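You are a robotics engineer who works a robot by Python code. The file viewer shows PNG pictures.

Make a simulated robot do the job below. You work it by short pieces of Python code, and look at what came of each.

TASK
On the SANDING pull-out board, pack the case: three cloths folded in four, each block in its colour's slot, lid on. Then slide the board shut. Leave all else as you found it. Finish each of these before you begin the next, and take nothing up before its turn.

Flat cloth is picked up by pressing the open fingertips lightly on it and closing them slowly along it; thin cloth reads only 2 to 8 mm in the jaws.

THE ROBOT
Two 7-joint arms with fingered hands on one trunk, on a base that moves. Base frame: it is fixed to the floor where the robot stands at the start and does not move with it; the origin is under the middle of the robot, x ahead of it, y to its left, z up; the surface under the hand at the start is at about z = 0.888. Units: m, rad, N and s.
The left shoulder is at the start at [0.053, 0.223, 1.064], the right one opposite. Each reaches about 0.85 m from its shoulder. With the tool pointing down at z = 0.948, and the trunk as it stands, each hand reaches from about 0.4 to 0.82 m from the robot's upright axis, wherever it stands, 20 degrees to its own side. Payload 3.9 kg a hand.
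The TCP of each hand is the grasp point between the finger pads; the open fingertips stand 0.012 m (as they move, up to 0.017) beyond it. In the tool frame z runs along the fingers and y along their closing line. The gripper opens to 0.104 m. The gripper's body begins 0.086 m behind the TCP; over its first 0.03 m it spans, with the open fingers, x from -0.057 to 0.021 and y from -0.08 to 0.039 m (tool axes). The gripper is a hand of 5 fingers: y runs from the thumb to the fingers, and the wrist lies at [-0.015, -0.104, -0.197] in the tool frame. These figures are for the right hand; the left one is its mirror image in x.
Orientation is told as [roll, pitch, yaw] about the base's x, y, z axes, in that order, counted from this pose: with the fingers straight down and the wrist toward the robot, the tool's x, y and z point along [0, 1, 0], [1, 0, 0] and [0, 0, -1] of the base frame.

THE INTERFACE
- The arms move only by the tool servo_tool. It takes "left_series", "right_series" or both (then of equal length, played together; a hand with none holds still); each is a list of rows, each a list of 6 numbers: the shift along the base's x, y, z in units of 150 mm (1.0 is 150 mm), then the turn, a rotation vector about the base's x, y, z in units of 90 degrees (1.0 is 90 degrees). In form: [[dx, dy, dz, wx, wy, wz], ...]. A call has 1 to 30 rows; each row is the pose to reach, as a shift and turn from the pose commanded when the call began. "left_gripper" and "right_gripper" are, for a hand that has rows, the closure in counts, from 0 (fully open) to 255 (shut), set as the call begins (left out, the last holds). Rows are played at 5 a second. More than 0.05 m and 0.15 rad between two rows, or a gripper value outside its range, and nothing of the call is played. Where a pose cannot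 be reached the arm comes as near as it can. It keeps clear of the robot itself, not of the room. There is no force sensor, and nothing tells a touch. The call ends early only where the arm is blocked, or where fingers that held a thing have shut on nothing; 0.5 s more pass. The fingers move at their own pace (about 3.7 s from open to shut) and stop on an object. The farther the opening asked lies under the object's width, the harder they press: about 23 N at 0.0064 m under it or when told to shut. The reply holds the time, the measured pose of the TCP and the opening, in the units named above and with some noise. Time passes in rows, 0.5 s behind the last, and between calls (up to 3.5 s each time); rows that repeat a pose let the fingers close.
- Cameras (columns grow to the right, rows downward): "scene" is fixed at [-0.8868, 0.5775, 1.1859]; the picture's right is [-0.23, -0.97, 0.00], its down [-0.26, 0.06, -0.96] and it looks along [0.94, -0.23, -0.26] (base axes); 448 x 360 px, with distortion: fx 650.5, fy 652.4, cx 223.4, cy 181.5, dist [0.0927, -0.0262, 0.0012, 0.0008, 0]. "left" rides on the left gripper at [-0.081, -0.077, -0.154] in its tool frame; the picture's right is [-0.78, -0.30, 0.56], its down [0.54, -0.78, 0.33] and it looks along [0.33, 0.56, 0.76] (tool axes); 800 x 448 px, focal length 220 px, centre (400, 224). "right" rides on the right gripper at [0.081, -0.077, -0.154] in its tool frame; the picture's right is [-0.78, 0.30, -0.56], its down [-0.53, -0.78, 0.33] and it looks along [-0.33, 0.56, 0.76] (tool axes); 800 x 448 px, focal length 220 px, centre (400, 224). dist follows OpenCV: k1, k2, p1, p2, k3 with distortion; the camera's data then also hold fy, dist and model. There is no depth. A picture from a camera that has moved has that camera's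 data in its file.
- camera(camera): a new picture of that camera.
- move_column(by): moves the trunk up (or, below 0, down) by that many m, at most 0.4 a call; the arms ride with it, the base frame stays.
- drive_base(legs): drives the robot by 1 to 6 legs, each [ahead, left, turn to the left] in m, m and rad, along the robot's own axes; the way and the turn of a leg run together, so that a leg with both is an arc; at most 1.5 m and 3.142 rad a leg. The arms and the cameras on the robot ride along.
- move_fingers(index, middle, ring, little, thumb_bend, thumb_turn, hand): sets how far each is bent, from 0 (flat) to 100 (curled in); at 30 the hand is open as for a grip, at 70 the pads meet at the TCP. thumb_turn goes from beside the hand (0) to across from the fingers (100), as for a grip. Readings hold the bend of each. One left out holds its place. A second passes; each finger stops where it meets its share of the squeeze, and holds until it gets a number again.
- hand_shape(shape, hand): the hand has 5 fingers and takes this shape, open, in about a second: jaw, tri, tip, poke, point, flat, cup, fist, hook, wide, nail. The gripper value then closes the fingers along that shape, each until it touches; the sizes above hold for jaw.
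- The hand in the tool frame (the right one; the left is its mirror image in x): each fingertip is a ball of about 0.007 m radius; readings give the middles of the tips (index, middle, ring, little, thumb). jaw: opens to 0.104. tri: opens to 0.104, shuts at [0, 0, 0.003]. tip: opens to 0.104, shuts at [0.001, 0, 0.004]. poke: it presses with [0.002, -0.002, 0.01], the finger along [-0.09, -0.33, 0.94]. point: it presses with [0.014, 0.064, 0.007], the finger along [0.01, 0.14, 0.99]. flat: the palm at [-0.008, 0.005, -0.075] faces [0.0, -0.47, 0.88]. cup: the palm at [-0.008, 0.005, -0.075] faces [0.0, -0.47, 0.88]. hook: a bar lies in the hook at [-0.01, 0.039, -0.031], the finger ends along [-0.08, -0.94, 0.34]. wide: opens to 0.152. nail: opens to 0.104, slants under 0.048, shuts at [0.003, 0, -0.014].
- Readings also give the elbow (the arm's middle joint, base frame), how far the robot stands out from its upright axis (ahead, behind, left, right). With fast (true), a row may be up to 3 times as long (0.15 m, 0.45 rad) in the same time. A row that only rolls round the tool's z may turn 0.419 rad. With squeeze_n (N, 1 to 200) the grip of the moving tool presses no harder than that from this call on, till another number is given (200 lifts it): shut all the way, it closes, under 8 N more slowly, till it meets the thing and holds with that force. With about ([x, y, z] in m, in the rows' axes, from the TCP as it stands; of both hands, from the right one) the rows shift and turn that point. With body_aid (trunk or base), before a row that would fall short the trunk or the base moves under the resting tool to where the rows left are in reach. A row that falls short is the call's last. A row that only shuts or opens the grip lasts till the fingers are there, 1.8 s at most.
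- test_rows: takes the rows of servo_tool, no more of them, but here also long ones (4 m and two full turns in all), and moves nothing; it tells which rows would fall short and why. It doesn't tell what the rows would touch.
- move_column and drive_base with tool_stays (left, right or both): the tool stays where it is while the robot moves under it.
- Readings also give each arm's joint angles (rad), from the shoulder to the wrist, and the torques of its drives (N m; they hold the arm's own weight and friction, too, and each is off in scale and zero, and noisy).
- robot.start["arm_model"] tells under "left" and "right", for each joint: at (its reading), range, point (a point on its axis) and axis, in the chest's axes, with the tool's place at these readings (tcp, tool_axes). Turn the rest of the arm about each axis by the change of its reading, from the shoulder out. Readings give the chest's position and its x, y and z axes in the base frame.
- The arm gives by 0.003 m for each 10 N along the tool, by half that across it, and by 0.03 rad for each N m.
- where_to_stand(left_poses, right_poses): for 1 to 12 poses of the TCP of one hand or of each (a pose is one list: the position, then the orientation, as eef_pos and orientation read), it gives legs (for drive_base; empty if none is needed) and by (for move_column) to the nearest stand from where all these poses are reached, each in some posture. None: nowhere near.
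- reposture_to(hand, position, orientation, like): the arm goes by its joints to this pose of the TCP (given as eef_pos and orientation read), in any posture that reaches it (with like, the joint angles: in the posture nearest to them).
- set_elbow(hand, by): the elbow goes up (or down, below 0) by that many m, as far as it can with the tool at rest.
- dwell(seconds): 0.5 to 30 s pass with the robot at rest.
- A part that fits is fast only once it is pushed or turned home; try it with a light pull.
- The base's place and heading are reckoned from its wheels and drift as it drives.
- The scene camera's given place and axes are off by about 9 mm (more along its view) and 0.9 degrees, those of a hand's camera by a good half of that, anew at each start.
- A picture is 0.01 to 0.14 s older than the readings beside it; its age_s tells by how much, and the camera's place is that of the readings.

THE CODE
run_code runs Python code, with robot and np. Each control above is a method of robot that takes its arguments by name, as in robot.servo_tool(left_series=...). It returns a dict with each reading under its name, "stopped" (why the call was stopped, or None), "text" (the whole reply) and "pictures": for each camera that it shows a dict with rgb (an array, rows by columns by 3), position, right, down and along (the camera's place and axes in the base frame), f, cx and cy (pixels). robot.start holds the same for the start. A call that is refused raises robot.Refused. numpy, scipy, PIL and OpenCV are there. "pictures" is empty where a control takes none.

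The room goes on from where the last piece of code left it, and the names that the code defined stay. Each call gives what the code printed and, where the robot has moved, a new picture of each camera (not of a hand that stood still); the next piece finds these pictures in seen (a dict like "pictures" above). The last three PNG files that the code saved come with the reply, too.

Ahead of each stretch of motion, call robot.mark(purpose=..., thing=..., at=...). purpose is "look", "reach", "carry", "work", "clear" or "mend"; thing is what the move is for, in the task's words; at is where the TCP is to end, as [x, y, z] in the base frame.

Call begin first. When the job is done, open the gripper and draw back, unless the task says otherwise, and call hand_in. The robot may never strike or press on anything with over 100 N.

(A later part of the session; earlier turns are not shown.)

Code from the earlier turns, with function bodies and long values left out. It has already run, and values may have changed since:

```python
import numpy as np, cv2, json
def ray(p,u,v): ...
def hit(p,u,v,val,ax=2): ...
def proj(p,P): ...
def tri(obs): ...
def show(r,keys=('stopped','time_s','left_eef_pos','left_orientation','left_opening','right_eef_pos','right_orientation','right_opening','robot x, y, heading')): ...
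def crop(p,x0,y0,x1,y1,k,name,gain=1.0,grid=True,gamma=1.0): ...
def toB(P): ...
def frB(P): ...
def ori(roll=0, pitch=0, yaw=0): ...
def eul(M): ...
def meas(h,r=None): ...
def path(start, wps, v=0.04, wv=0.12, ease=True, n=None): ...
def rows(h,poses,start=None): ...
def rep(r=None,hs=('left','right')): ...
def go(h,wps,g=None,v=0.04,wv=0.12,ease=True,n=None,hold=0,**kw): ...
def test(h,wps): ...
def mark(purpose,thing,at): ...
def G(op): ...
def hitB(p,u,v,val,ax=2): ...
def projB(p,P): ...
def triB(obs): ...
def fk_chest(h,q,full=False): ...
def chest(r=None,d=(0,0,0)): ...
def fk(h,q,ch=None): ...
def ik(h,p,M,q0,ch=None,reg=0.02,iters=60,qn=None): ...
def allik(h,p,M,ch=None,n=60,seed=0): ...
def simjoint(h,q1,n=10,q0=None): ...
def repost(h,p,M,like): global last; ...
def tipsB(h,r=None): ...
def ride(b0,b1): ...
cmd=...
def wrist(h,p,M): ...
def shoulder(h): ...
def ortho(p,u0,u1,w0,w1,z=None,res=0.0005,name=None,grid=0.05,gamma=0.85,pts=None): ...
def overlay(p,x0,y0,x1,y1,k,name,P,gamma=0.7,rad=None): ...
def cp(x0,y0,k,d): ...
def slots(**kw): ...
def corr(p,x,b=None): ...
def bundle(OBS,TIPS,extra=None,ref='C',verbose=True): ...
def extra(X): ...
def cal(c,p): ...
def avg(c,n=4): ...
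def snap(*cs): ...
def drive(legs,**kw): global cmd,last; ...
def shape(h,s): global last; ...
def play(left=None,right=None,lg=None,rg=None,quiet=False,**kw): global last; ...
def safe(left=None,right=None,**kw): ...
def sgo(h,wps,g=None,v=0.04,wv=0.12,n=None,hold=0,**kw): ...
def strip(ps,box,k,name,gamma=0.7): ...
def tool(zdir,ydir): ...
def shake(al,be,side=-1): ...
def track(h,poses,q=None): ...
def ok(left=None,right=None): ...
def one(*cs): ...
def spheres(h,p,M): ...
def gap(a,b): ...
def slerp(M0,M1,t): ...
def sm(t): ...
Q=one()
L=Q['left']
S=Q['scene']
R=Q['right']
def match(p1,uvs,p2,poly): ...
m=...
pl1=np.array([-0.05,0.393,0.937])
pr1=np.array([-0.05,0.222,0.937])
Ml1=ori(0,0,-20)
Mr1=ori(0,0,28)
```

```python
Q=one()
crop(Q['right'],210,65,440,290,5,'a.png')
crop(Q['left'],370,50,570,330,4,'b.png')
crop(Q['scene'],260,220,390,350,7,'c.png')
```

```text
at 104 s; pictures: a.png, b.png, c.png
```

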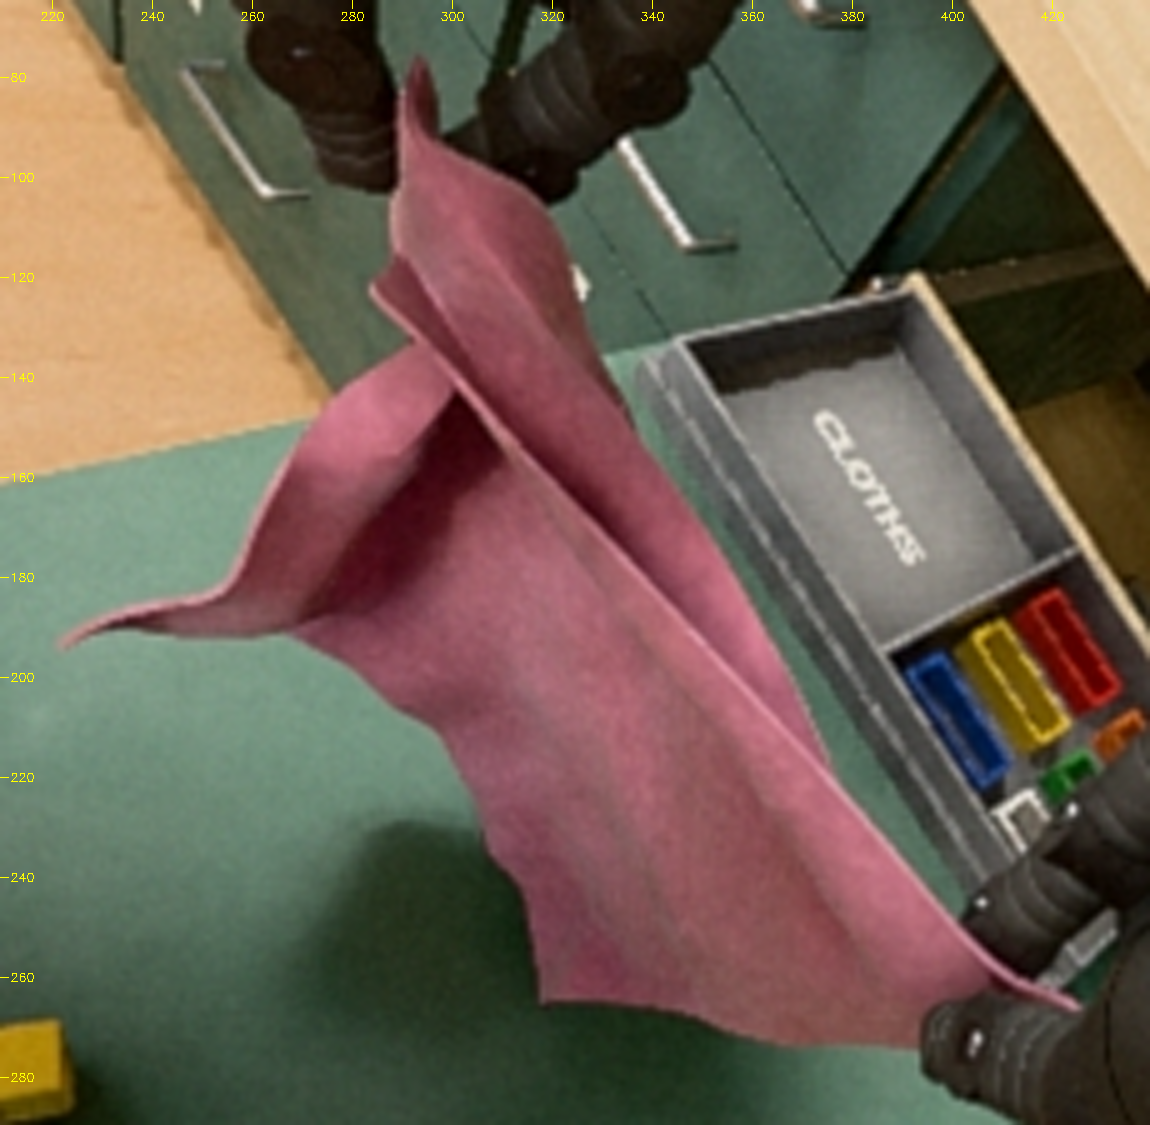

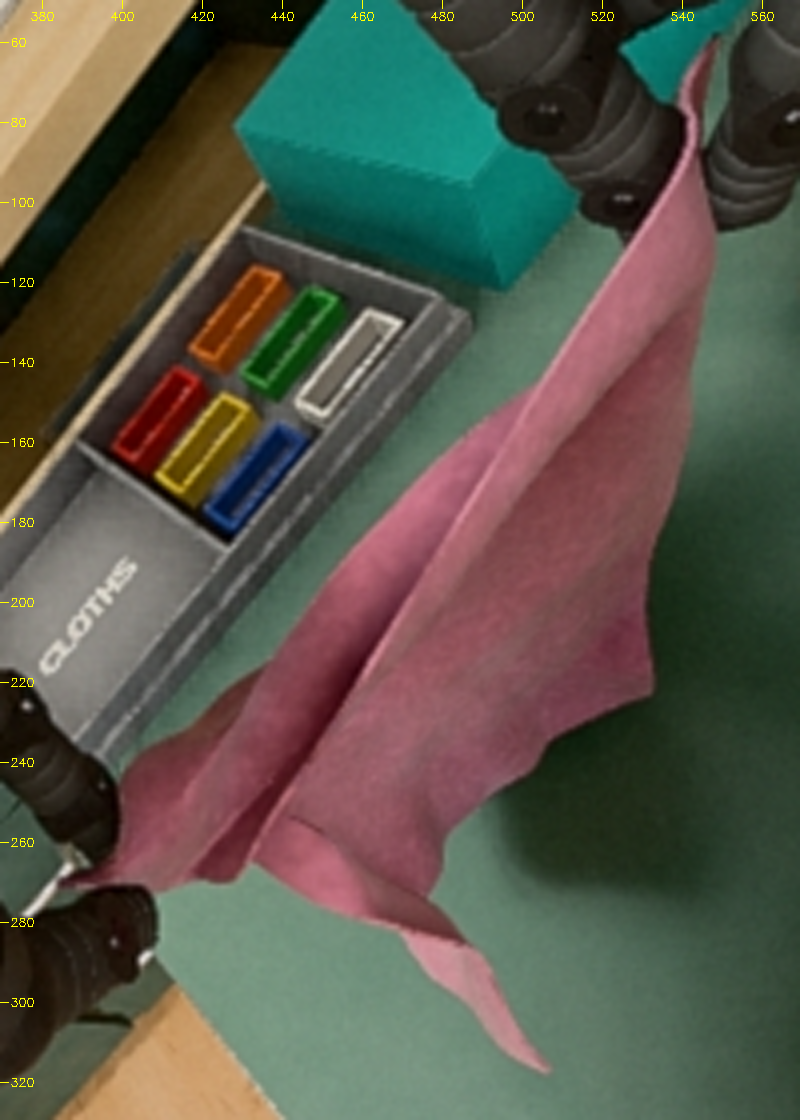

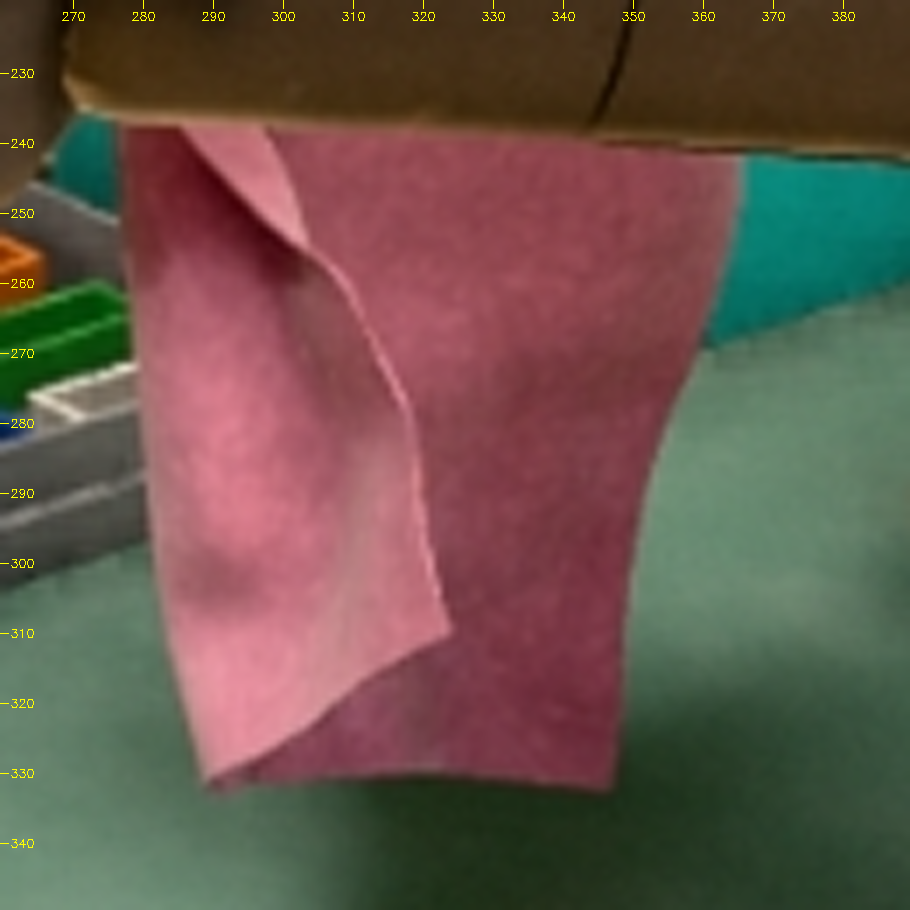

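```python
L=Q['left'];S=Q['scene'];R=Q['right']
X={}
for n,ob in {'C':[(R,318,265),(L,532.5,223),(S,347.5,332.5)],'D':[(R,221,194.5),(L,506.5,317.5),(S,324,310)],'B':[(R,425,266),(L,548,59)],'A':[(R,283.5,122),(L,431,270)],'apex':[(R,293,76),(L,384,270)]}.items():
    X[n],e=triB(ob);print(n,X[n],e)
print(np.linalg.norm(X['A']-X['B']),np.linalg.norm(X['C']-X['B']))
r=play(left=path(cmd['left'],[([-0.05,0.397,0.937],ori(0,0,-60))],wv=0.11))
```

```text
C [-0.0521  0.2614  0.7559] [1.5 0.6 1.8]
D [-0.1186  0.3678  0.847 ] [1.  2.3 2.2]
B [-0.0484  0.2145  0.9607] [1.2 1.4]
A [-0.0702  0.3713  0.9354] [0.8 0.8]
apex [-0.0522  0.3935  0.9561] [0.2 0.2]
0.16032798199961348 0.21012189383216706
t 106.5 stopped: None
  left [-0.0501  0.3959  0.9373] [ -0.   -0.1 -60.1] open 0.0049 err [-0.1 -1.1  0.3] elbow [-0.334  0.671  1.111] 
     q [2.122, 1.246, -1.824, 1.953, 1.976, -1.04, -0.405] tq [15.05, -2.87, 8.5, -1.94, -0.21, 0.23, -0.11]
at 107 s; pictures: scene, left
```

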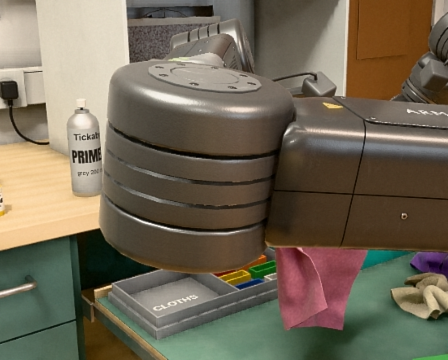

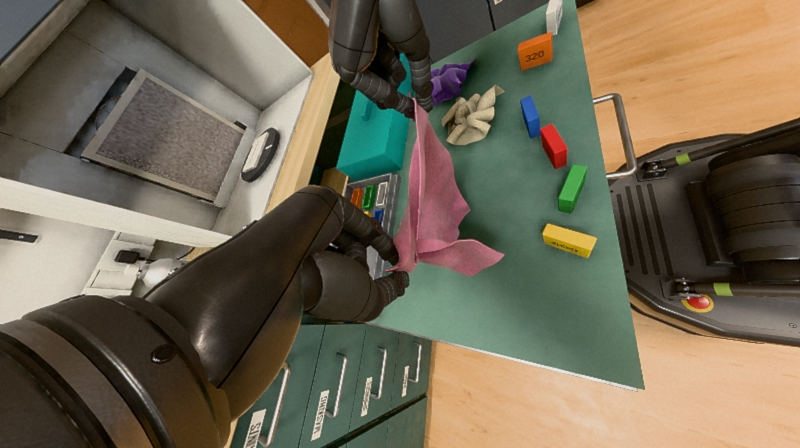

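```python
Q=one()
crop(Q['right'],210,55,370,230,6,'a.png',gamma=0.8)
crop(Q['left'],370,170,520,300,7,'b.png',gamma=0.8)
crop(Q['scene'],260,230,390,350,7,'c.png')
```

```text
at 107 s; pictures: a.png, b.png, c.png
```

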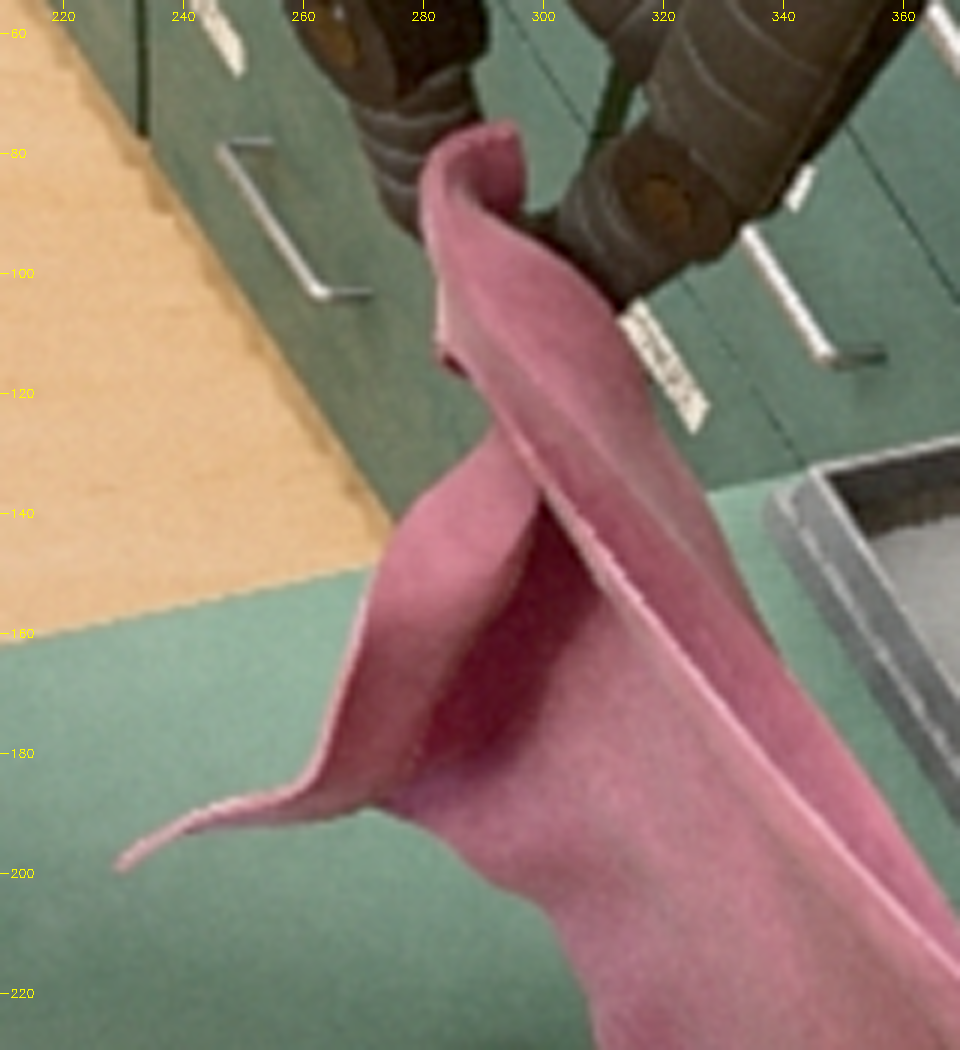

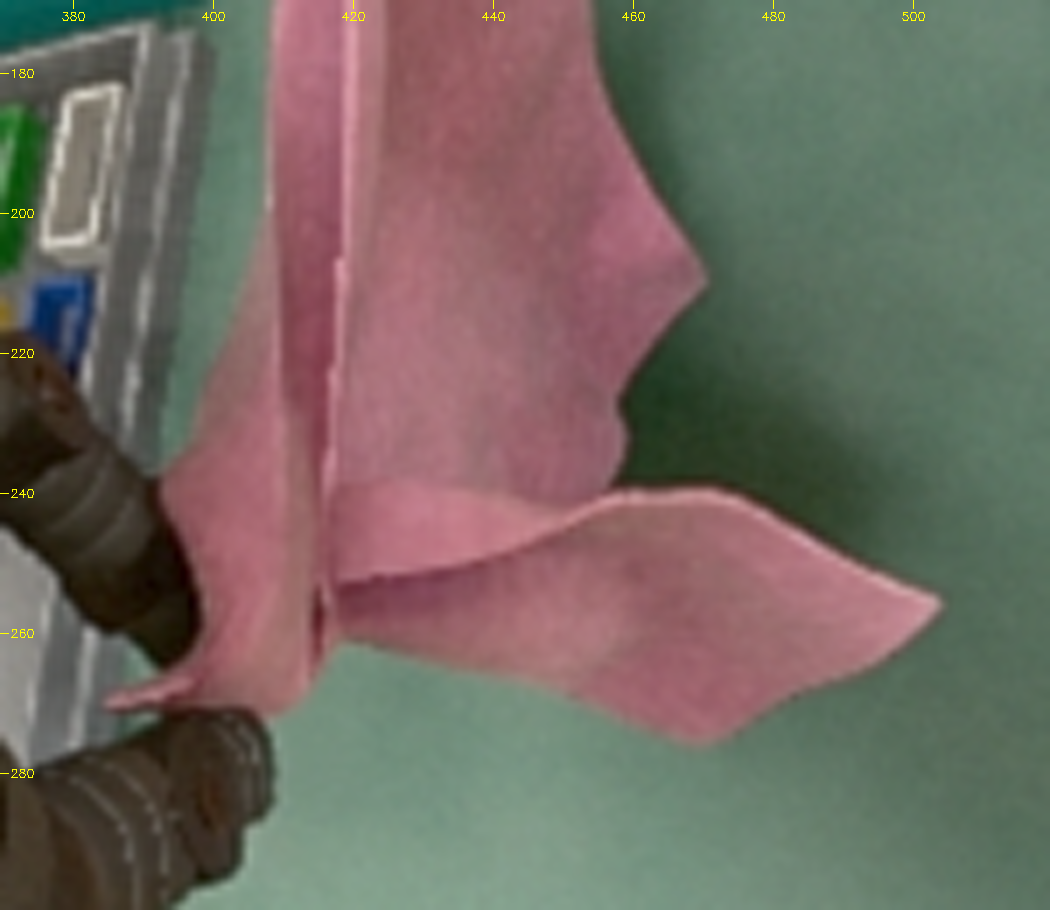

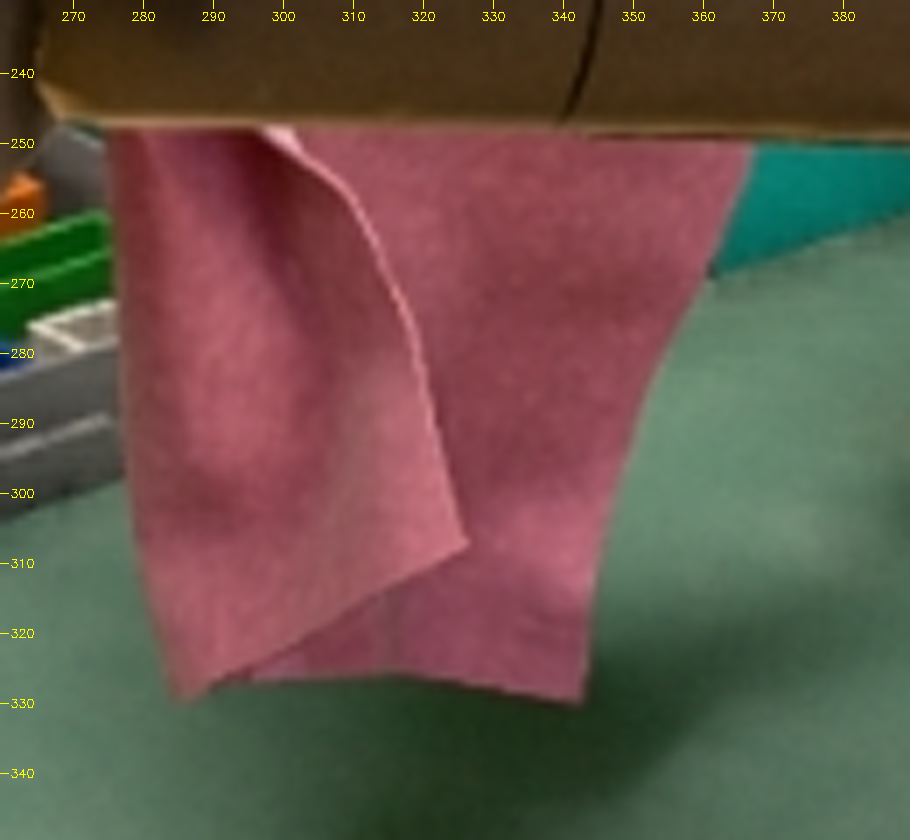

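```python
def swing(h_top,p_top,M_top,rel1,M_low,n,shrink=0.008):
    o_='left' if h_top=='right' else 'right'
    (pt0,Mt0),(pl0,Ml0)=cmd[h_top],cmd[o_];rel0=pl0-pt0;rel1=np.array(rel1,float);T=[];O=[]
    for i in range(1,n+1):
        a=sm(i/n);pt=pt0+(np.array(p_top)-pt0)*a
        rel=rel0*(1-a)+rel1*a;rel*=(np.linalg.norm(rel0)*(1-a)+np.linalg.norm(rel1)*a-shrink*np.sin(np.pi*a))/np.linalg.norm(rel)
        T.append((pt,slerp(Mt0,M_top,a)));O.append((pt+rel,slerp(Ml0,M_low,a)))
    return {h_top:T,o_:O}
d=swing('right',[-0.03,0.25,1.035],ori(0,0,28),[0,0.06,-0.15],ori(-60,0,0),14)
print([round(gap(a,b),3) for a,b in zip(d['left'],d['right'])])
mark('mend','pink cloth',d['left'][-1][0])
r=safe(**d)
r=play(left=[cmd['left']]*2,lg=G(0.045))
```

```text
[0.101, 0.104, 0.108, 0.112, 0.115, 0.117, 0.12, 0.124, 0.126, 0.127, 0.129, 0.131, 0.131, 0.129]
t 110.4 stopped: None
  left [-0.03    0.3097  0.885 ] [-59.9   0.   -0.2] open 0.0049 err [ 0.  -0.3  0. ] elbow [-0.344  0.677  1.083] 
     q [1.983, 1.29, -2.208, 2.098, 2.114, -0.063, 0.541] tq [15.0, -3.16, 7.97, 1.05, -0.05, 0.59, -0.06]
  right [-0.0294  0.2503  1.0345] [ 0.1  0.  27.9] open 0.0 err [ 0.6  0.3 -0.5] elbow [-0.127 -0.091  1.108] 
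     q [1.819, 0.087, -1.15, 1.644, 1.14, -1.651, 0.972] tq [12.37, 0.49, 4.75, 0.49, -0.74, 0.39, -0.07]
t 111.8 stopped: None
  left [-0.03    0.3099  0.8846] [-59.8   0.   -0.2] open 0.0459 err [ 0.  -0.1 -0.4] elbow [-0.344  0.677  1.083] 
     q [1.983, 1.29, -2.206, 2.098, 2.114, -0.065, 0.539] tq [15.02, -2.75, 8.49, 1.03, 0.05, 0.6, -0.08]
at 112 s; pictures: scene, right, left
```

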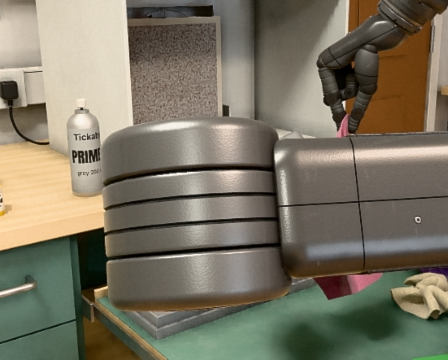

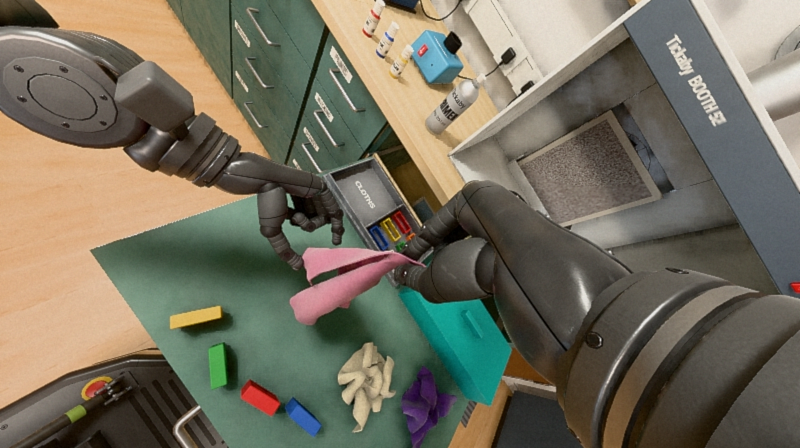

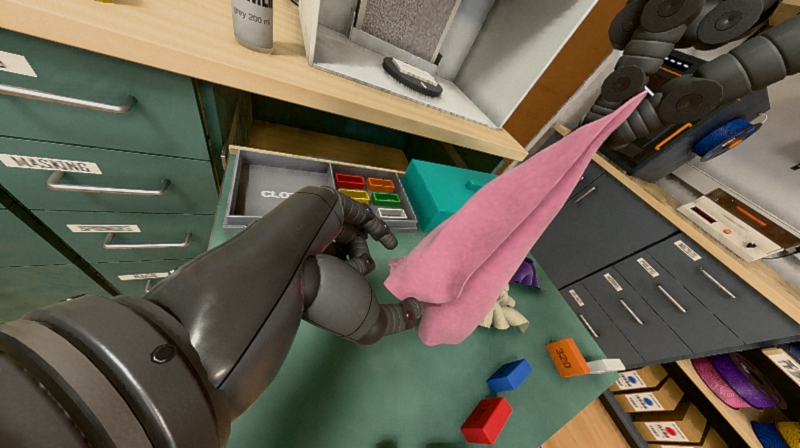

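```python
Q=one()
crop(Q['right'],260,200,440,340,6,'a.png',gamma=0.9)
crop(Q['left'],360,150,570,360,5,'b.png',gamma=1)
crop(Q['scene'],290,100,400,320,4,'c.png')
```

```text
at 115 s; pictures: a.png, b.png, c.png
```

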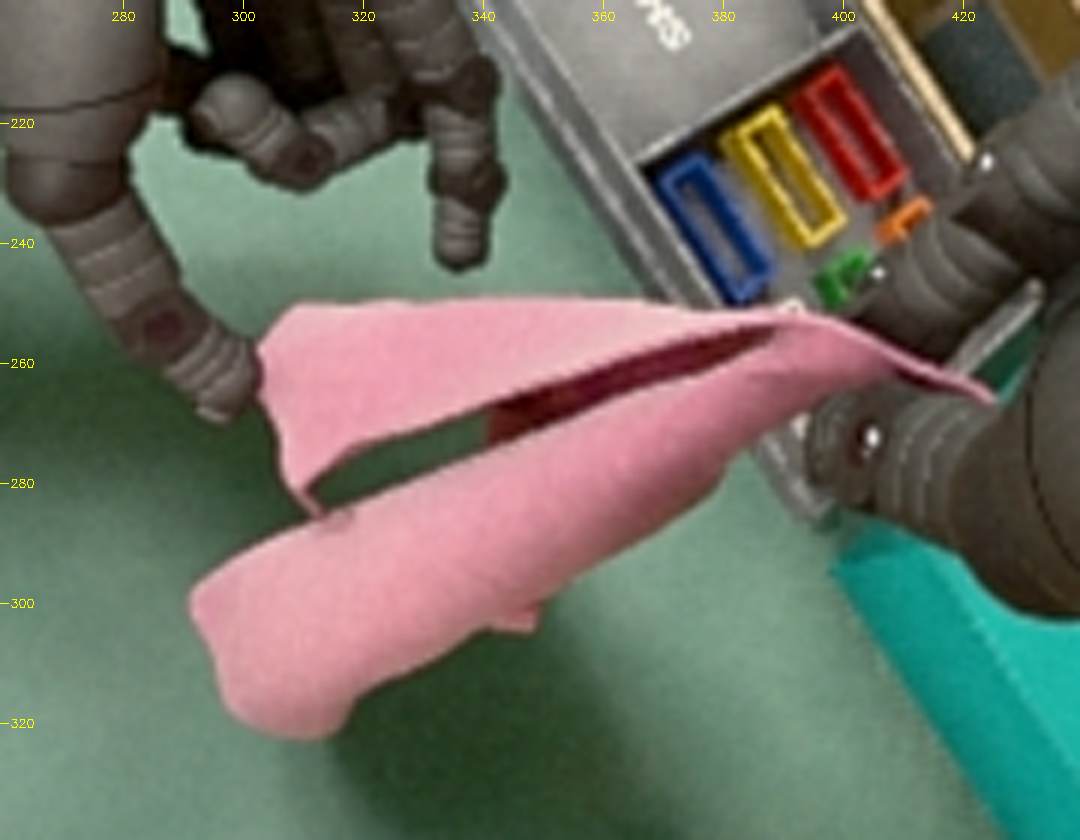

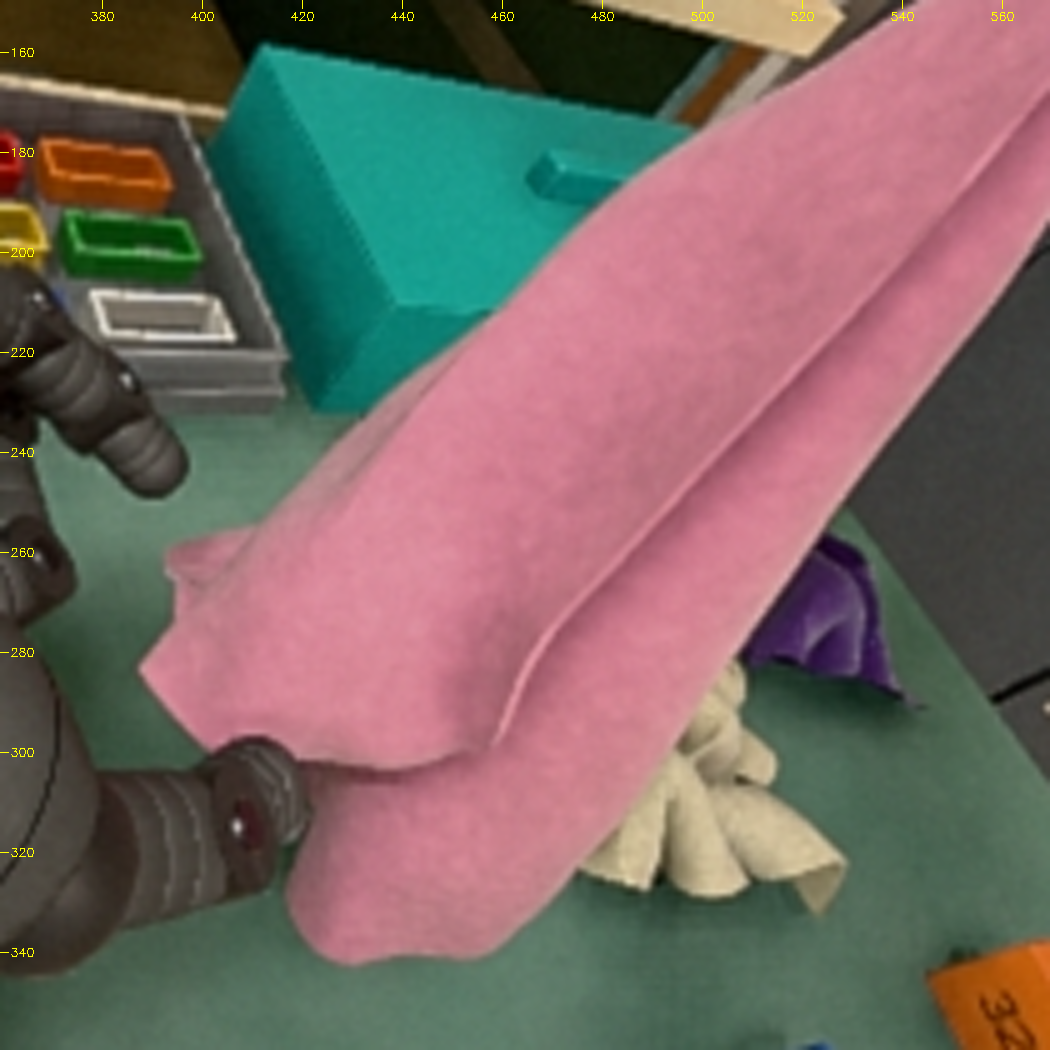

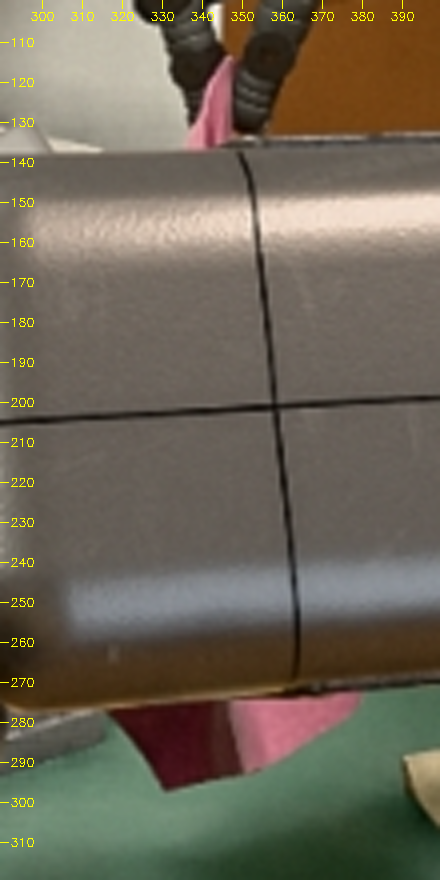

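```python
L=Q['left'];S=Q['scene'];R=Q['right']
print('A',triB([(R,313,285.5),(L,458.5,298.5)]))
for x in match(R,[(311,280),(318,274.5),(330,271),(345,266)],L,[(458.5,298.5),(462,289),(467,278),(478,266),(500,244),(530,214)]):print('AB',x)
for x in match(R,[(307,278),(305,268),(302.5,258),(308,250.5)],L,[(458.5,298.5),(445,302.5),(432,303),(420,301.5),(402,299),(387,283.5)]):print('AD',x)
print('D?',triB([(L,392,260),(S,330.5,297)]),triB([(L,387,283.5),(S,330.5,297)]),'C',triB([(R,348,304.5),(L,392,260)]))
print(tipsB('left')[[0,4]])
```

```text
A (array([-0.0629,  0.2725,  0.8955]), array([0. , 0.1]))
AB (array([-0.0639,  0.2799,  0.9056]), array([0.1, 0.1]))
AB (array([-0.058 ,  0.281 ,  0.9196]), array([0. , 0.1]))
AB (array([-0.0528,  0.2774,  0.9449]), array([0.1, 0.2]))
AB (array([-0.0484,  0.2742,  0.9755]), array([0.1, 0.1]))
AD (array([-0.063 ,  0.2844,  0.8925]), array([0. , 0.1]))
AD (array([-0.0546,  0.2968,  0.8785]), array([0., 0.]))
AD (array([-0.0497,  0.31  ,  0.8767]), array([0.1, 0.1]))
AD (array([-0.0364,  0.3156,  0.8716]), array([0.1, 0.2]))
D? (array([0.0376, 0.2285, 0.7628]), array([11.3, 12. ])) (array([-0.0066,  0.2646,  0.7891]), array([10.1,  9.4])) C (array([0.0501, 0.1989, 0.708 ]), array([14.5, 16.5]))
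[[ 0.      0.3057  0.8834]
 [-0.0615  0.3066  0.8829]]
at 115 s; pictures: none, as the robot has not moved
```

```python
for yaw,p in ((-45,[0.04,0.2,1.035]),(-60,[0.05,0.15,1.035]),(-75,[0.05,0.12,1.035])):
    pr=path(cmd['right'],[(p,ori(0,0,yaw))]);print(yaw,track('right',pr),ok(right=pr))
for al in (-35,-20,-5):
  for B in ([-0.05,0.28,0.90],[-0.02,0.22,0.88]):
    M=shake(al,25,1);pl_=path(cmd['left'],[([-0.06,0.35,0.89],slerp(cmd['left'][1],M,0.4)),(B,M)]);print(al,B,track('left',pl_),ok(left=pl_))
print(hitB(R,325,283,0.905),hitB(R,325,283,0.88),triB([(R,291,298),(L,418,332)]),triB([(R,312,322),(L,455,340),(S,380,275)]))
for z in(0.9,0.87,0.84):print(hitB(R,348,304.5,z),projB(L,hitB(R,348,304.5,z)),projB(S,hitB(R,348,304.5,z)))
```

```text
-45 (array([ 2.09, -0.14, -1.55,  1.11,  1.31, -1.96,  1.89]), np.float64(0.0)) OK
-60 (array([ 2.18, -0.09, -1.74,  1.08,  1.52, -1.96,  2.05]), np.float64(0.0002)) OK
-75 (array([ 2.26, -0.1 , -1.94,  1.01,  1.74, -1.96,  2.21]), np.float64(0.0)) OK
-35 [-0.05, 0.28, 0.9] (array([ 0.24,  0.31, -0.51,  2.48,  2.73,  1.46, -1.25]), np.float64(0.0297)) left hand would fall short: row 6, 7, 8, 9, 10 (row 6: joint 4 at its end (1 is at the shoulder); short by 0.004 m and 0.035 rad; the last pose is in reach with the trunk moved by 0.05 m; with body_aid the robot looks for a place 
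-35 [-0.02, 0.22, 0.88] (array([ 0.3 ,  0.16, -0.64,  2.36,  2.58,  1.42, -1.23]), np.float64(0.0)) OK
-20 [-0.05, 0.28, 0.9] (array([ 0.19,  0.02, -0.59,  2.47,  2.31,  1.53, -1.31]), np.float64(0.0)) left hand would fall short: row 6, 7, 8, 9, 10, 11, 12 (row 6: joint 4 at its end (1 is at the shoulder); short by 0.004 m and 0.035 rad; another posture of the arm reaches the last pose; with body_aid the robot looks for a place 
-20 [-0.02, 0.22, 0.88] (array([ 0.31, -0.01, -0.74,  2.25,  2.23,  1.57, -1.14]), np.float64(0.0)) left hand would fall short: row 7, 8, 9, 10, 11 (row 7: joint 4 at its end (1 is at the shoulder); short by 0.02 m and 0.122 rad; another posture of the arm reaches the last pose; with body_aid the robot looks for a place from whi
-5 [-0.05, 0.28, 0.9] (array([ 0.13, -0.25, -0.61,  2.33,  1.91,  1.48, -1.27]), np.float64(0.0)) left hand would fall short: row 7, 8, 9, 10, 11, 12, 13, 14 (row 7: joint 4 at its end (1 is at the shoulder); short by 0.009 m and 0.157 rad; another posture of the arm reaches the last pose; with body_aid the robot looks for a p
-5 [-0.02, 0.22, 0.88] (array([ 0.54,  0.01, -0.93,  2.08,  2.13,  1.95, -0.91]), np.float64(0.0)) left hand would fall short: row 7, 8, 9, 10, 11, 12, 13, 14 (row 7: joint 4 at its end (1 is at the shoulder); short by 0.016 m and 0.14 rad; another posture of the arm reaches the last pose; with body_aid the robot looks for a pl
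[-0.0523  0.267   0.905 ] [-0.0446  0.2652  0.88  ] (array([-0.0721,  0.2719,  0.8181]), array([4.1, 5.8])) (array([-0.0802,  0.2324,  0.8355]), array([ 4.8, 10.1,  3.8]))
[-0.0419  0.2263  0.9   ] [[487.7916 267.6101]] [[361.6676 223.2404]]
[-0.0318  0.2199  0.87  ] [[468.3473 272.5257]] [[358.8695 241.1991]]
[-0.0217  0.2136  0.84  ] [[453.1525 276.367 ]] [[356.2066 258.415 ]]
at 115 s; pictures: scene
```

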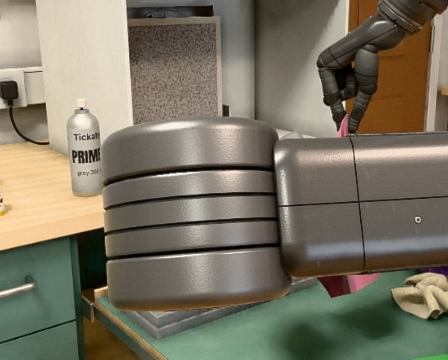

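```python
mark('mend','pink cloth',[0.035,0.17,1.04])
pr=path(cmd['right'],[([0.035,0.17,1.04],ori(0,0,-60))],wv=0.1)
print([round(gap(cmd['left'],b),3) for b in pr])
r=safe(right=pr)
```

```text
[0.133, 0.137, 0.134, 0.132, 0.131, 0.131, 0.133, 0.136, 0.14, 0.146, 0.153, 0.162, 0.172, 0.178, 0.179, 0.181, 0.182]
t 118.6 stopped: None
  right [0.0357 0.1708 1.0396] [ -0.2   0.1 -60.2] open 0.0 err [ 0.7  0.8 -0.4] elbow [-0.162 -0.02   1.208] 
     q [2.182, -0.122, -1.689, 1.073, 1.506, -2.009, 2.084] tq [12.31, 3.17, 2.86, -2.13, -0.69, -0.39, -0.11]
at 119 s; pictures: scene, right
```

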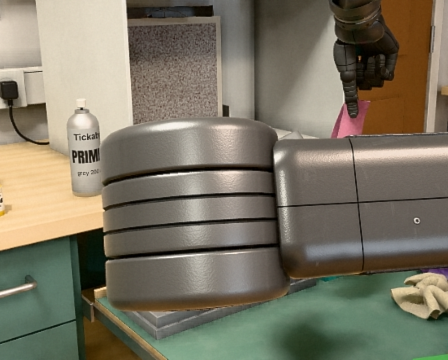

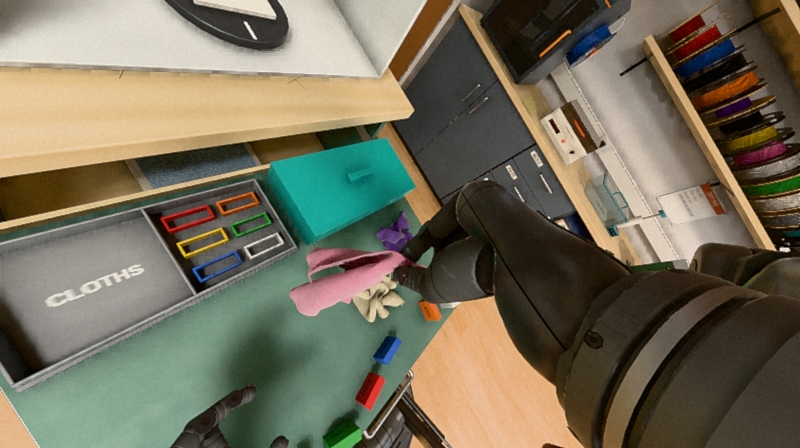

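```python
Q=one()
crop(Q['right'],260,200,440,340,6,'a.png',gamma=0.9)
crop(Q['left'],380,110,570,300,5,'b.png',gamma=1)
```

```text
at 120 s; pictures: a.png, b.png
```

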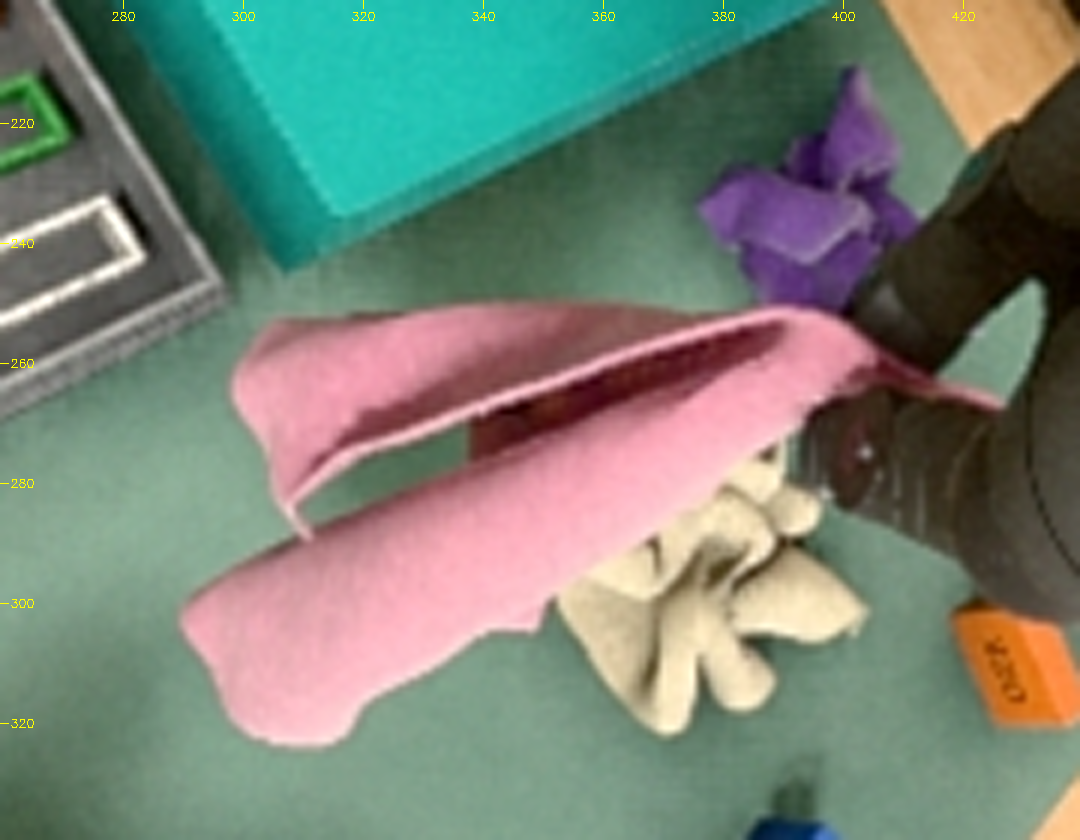

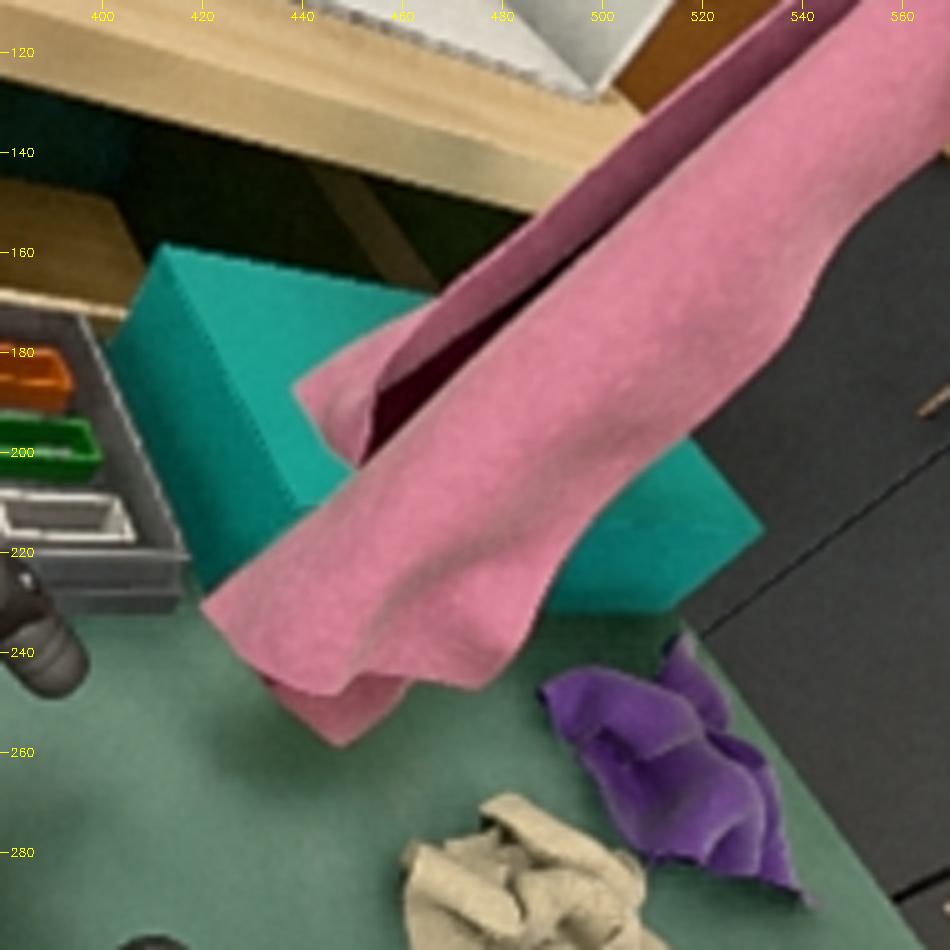

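```python
L=Q['left'];S=Q['scene'];R=Q['right']
print('A',triB([(R,311.5,289.5),(L,452,204)]))
for x in match(R,[(307.5,284),(316,276.5),(325,272.5),(345,266)],L,[(452,204),(453.5,193),(455,184),(462,173),(480,158),(520,124)]):print('AB',x)
for x in match(R,[(305,276),(301,270),(298,264),(305,253)],L,[(452,204),(444,197),(438,187.5),(450,178),(461,172)]):print('AD',x)
for x in match(R,[(289,302),(310,289),(330,281)],L,[(419.5,231),(452,203),(490,167),(520,139)]):print('fold',x)
print(triB([(R,348,304.5),(L,475,247)]),triB([(L,447,259),(S,336,290)]))
```

```text
A (array([0.0527, 0.2076, 0.8875]), array([0.5, 0.5]))
AB (array([0.0616, 0.2119, 0.9042]), array([0., 0.]))
AB (array([0.0647, 0.2093, 0.9395]), array([0., 0.]))
AB (array([0.0635, 0.2044, 0.9564]), array([0., 0.]))
AB (array([0.0594, 0.1969, 0.9919]), array([0.2, 0.3]))
AD (array([0.0715, 0.2133, 0.9184]), array([0.1, 0.1]))
AD (array([0.0803, 0.21  , 0.9048]), array([0., 0.]))
AD (array([0.0896, 0.205 , 0.8879]), array([0.1, 0. ]))
AD (array([0.0975, 0.1918, 0.8926]), array([0., 0.]))
fold (array([0.052 , 0.2273, 0.8325]), array([0.2, 0.2]))
fold (array([0.0538, 0.2085, 0.8884]), array([0.1, 0.1]))
fold (array([0.052 , 0.1994, 0.9406]), array([0.1, 0.1]))
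(array([0.0041, 0.1704, 0.8591]), array([2.5, 3. ])) (array([0.0428, 0.1647, 0.767 ]), array([12.4, 13.3]))
at 120 s; pictures: none, as the robot has not moved
```

```python
M=shake(-70,22,1);T=np.array([0.080,0.205,0.899])
mark('reach','pink cloth',T)
r=sgo('left',[(T-0.075*M[:,2],M),(T-0.032*M[:,2],M)],g=G(0.03),v=0.025,hold=1)
Q=one()
overlay(Q['right'],230,200,390,340,6,'a.png',tipsB('left')[[0,4]],gamma=0.9,rad=0.007)
overlay(Q['left'],360,190,520,340,6,'b.png',tipsB('left')[[0,4]],gamma=0.9,rad=0.007)
print(tipsB('left')[[0,4]])
```

```text
t 122.2 stopped: None
  left [0.0694 0.2325 0.9107] [-68.1   0.   19.9] open 0.0321 err [-0.5 -0.4 -0.3] elbow [-0.216  0.576  1.161] 
     q [2.168, 0.733, -2.491, 2.03, 2.733, 0.63, 0.518] tq [21.8, -2.96, 7.65, -1.65, -0.33, 0.5, -0.09]
[[0.092  0.2357 0.9103]
 [0.0489 0.2215 0.9091]]
at 122 s; pictures: scene, left, a.png, b.png
```

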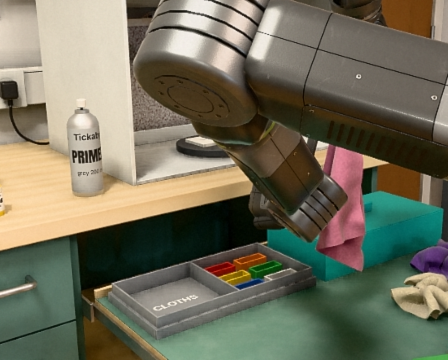

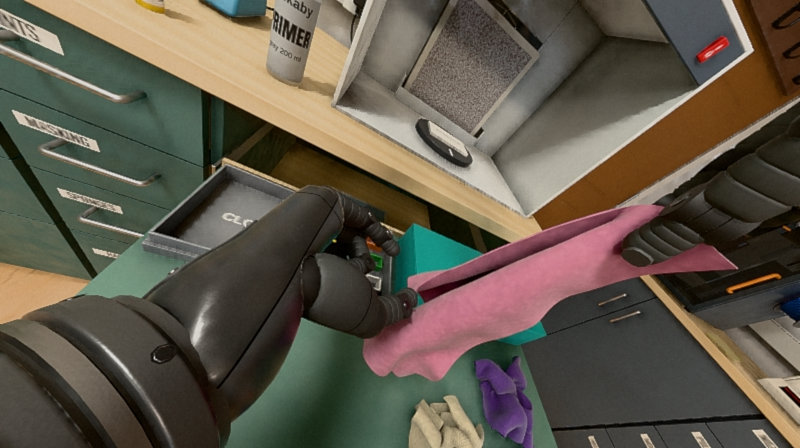

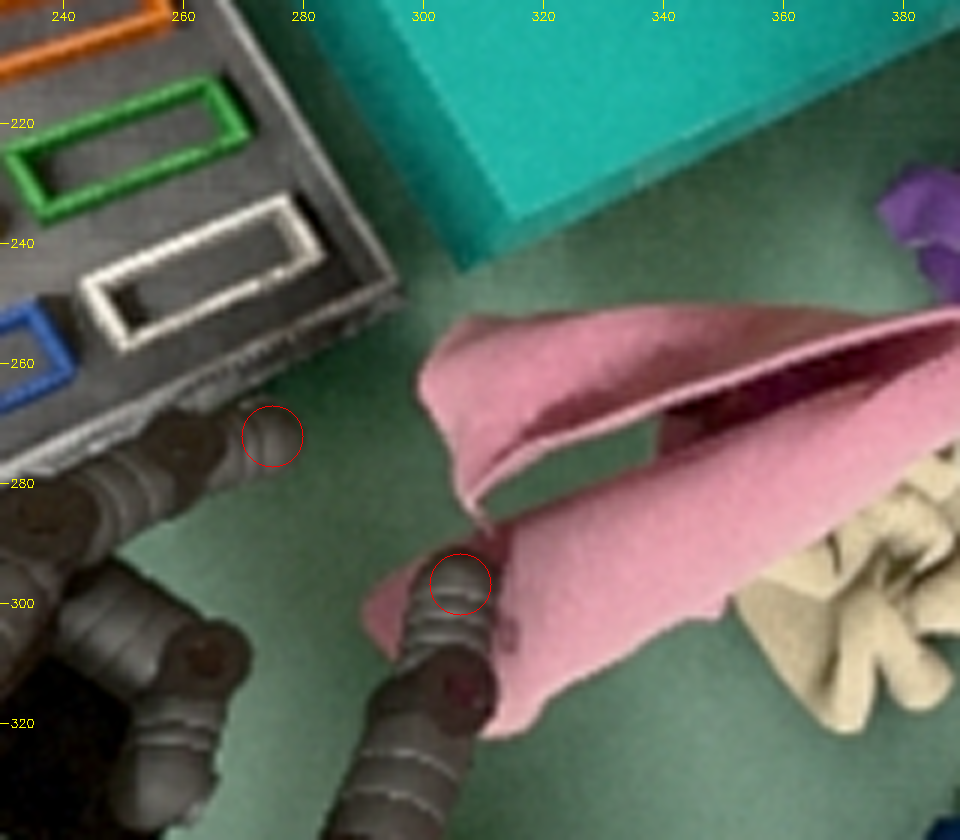

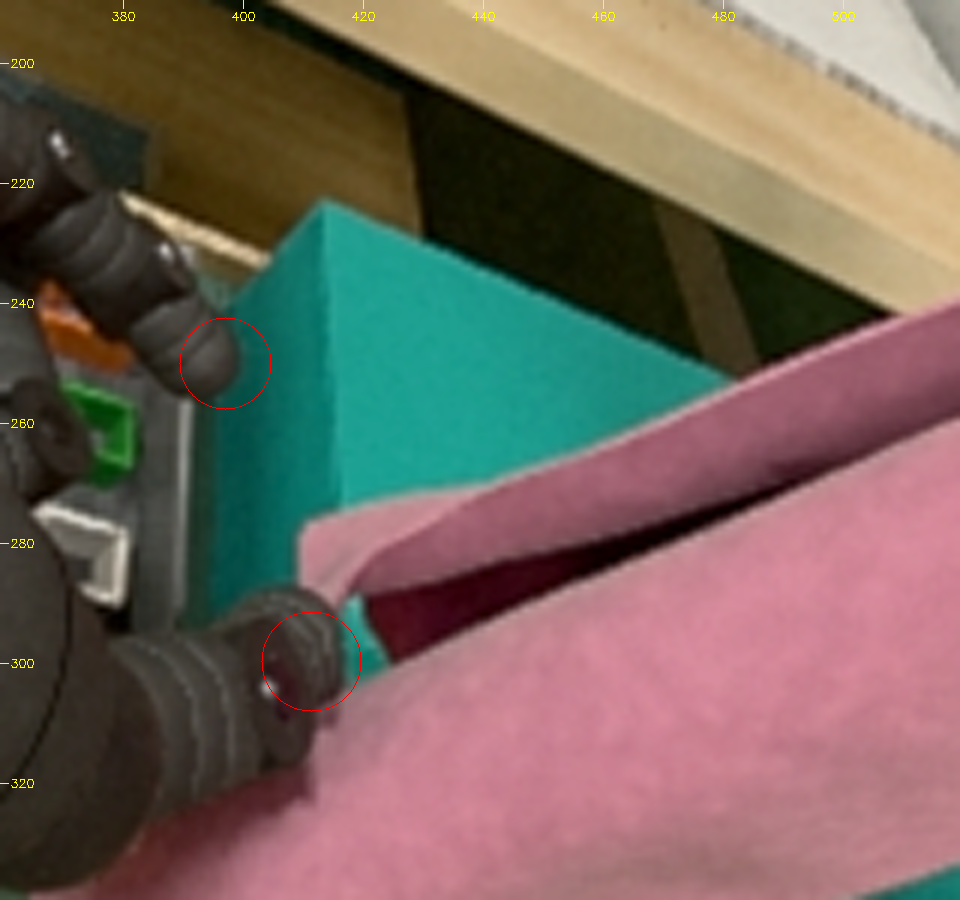

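```python
L=Q['left'];R=Q['right']
for x in match(R,[(307.5,284),(316,276.5),(325,272.5)],L,[(415,294),(418,287),(422,281),(430,276),(445,268),(480,253)]):print('AB',x)
print(triB([(R,299,264),(L,409,279)]))
T0=cmd['left'][0]
r=go('left',[(T0+[0.003,-0.02,-0.006],M),(T0+[0.011,-0.027,-0.009],M)],v=0.01,hold=1)
Q=one()
overlay(Q['right'],250,220,390,340,7,'a.png',tipsB('left')[[0,4]],gamma=0.9,rad=0.007)
overlay(Q['left'],360,210,500,340,7,'b.png',tipsB('left')[[0,4]],gamma=0.9,rad=0.007)
print(tipsB('left')[[0,4]])
```

```text
AB (array([0.0615, 0.2167, 0.9239]), array([0. , 0.1]))
AB (array([0.064 , 0.2099, 0.9425]), array([0.2, 0.2]))
AB (array([0.063 , 0.2052, 0.9592]), array([0., 0.]))
(array([0.0892, 0.2022, 0.879 ]), array([0.7, 0.9]))
t 127.1 stopped: None
  left [0.0805 0.2054 0.9019] [-68.    0.   19.9] open 0.0321 err [-0.3 -0.5 -0.1] elbow [-0.194  0.552  1.157] 
     q [2.117, 0.641, -2.454, 1.977, 2.775, 0.668, 0.522] tq [22.15, -2.0, 7.61, -1.45, -0.37, 0.61, -0.08]
[[0.1032 0.2086 0.9015]
 [0.0601 0.1944 0.9003]]
at 127 s; pictures: scene, left, a.png, b.png
```

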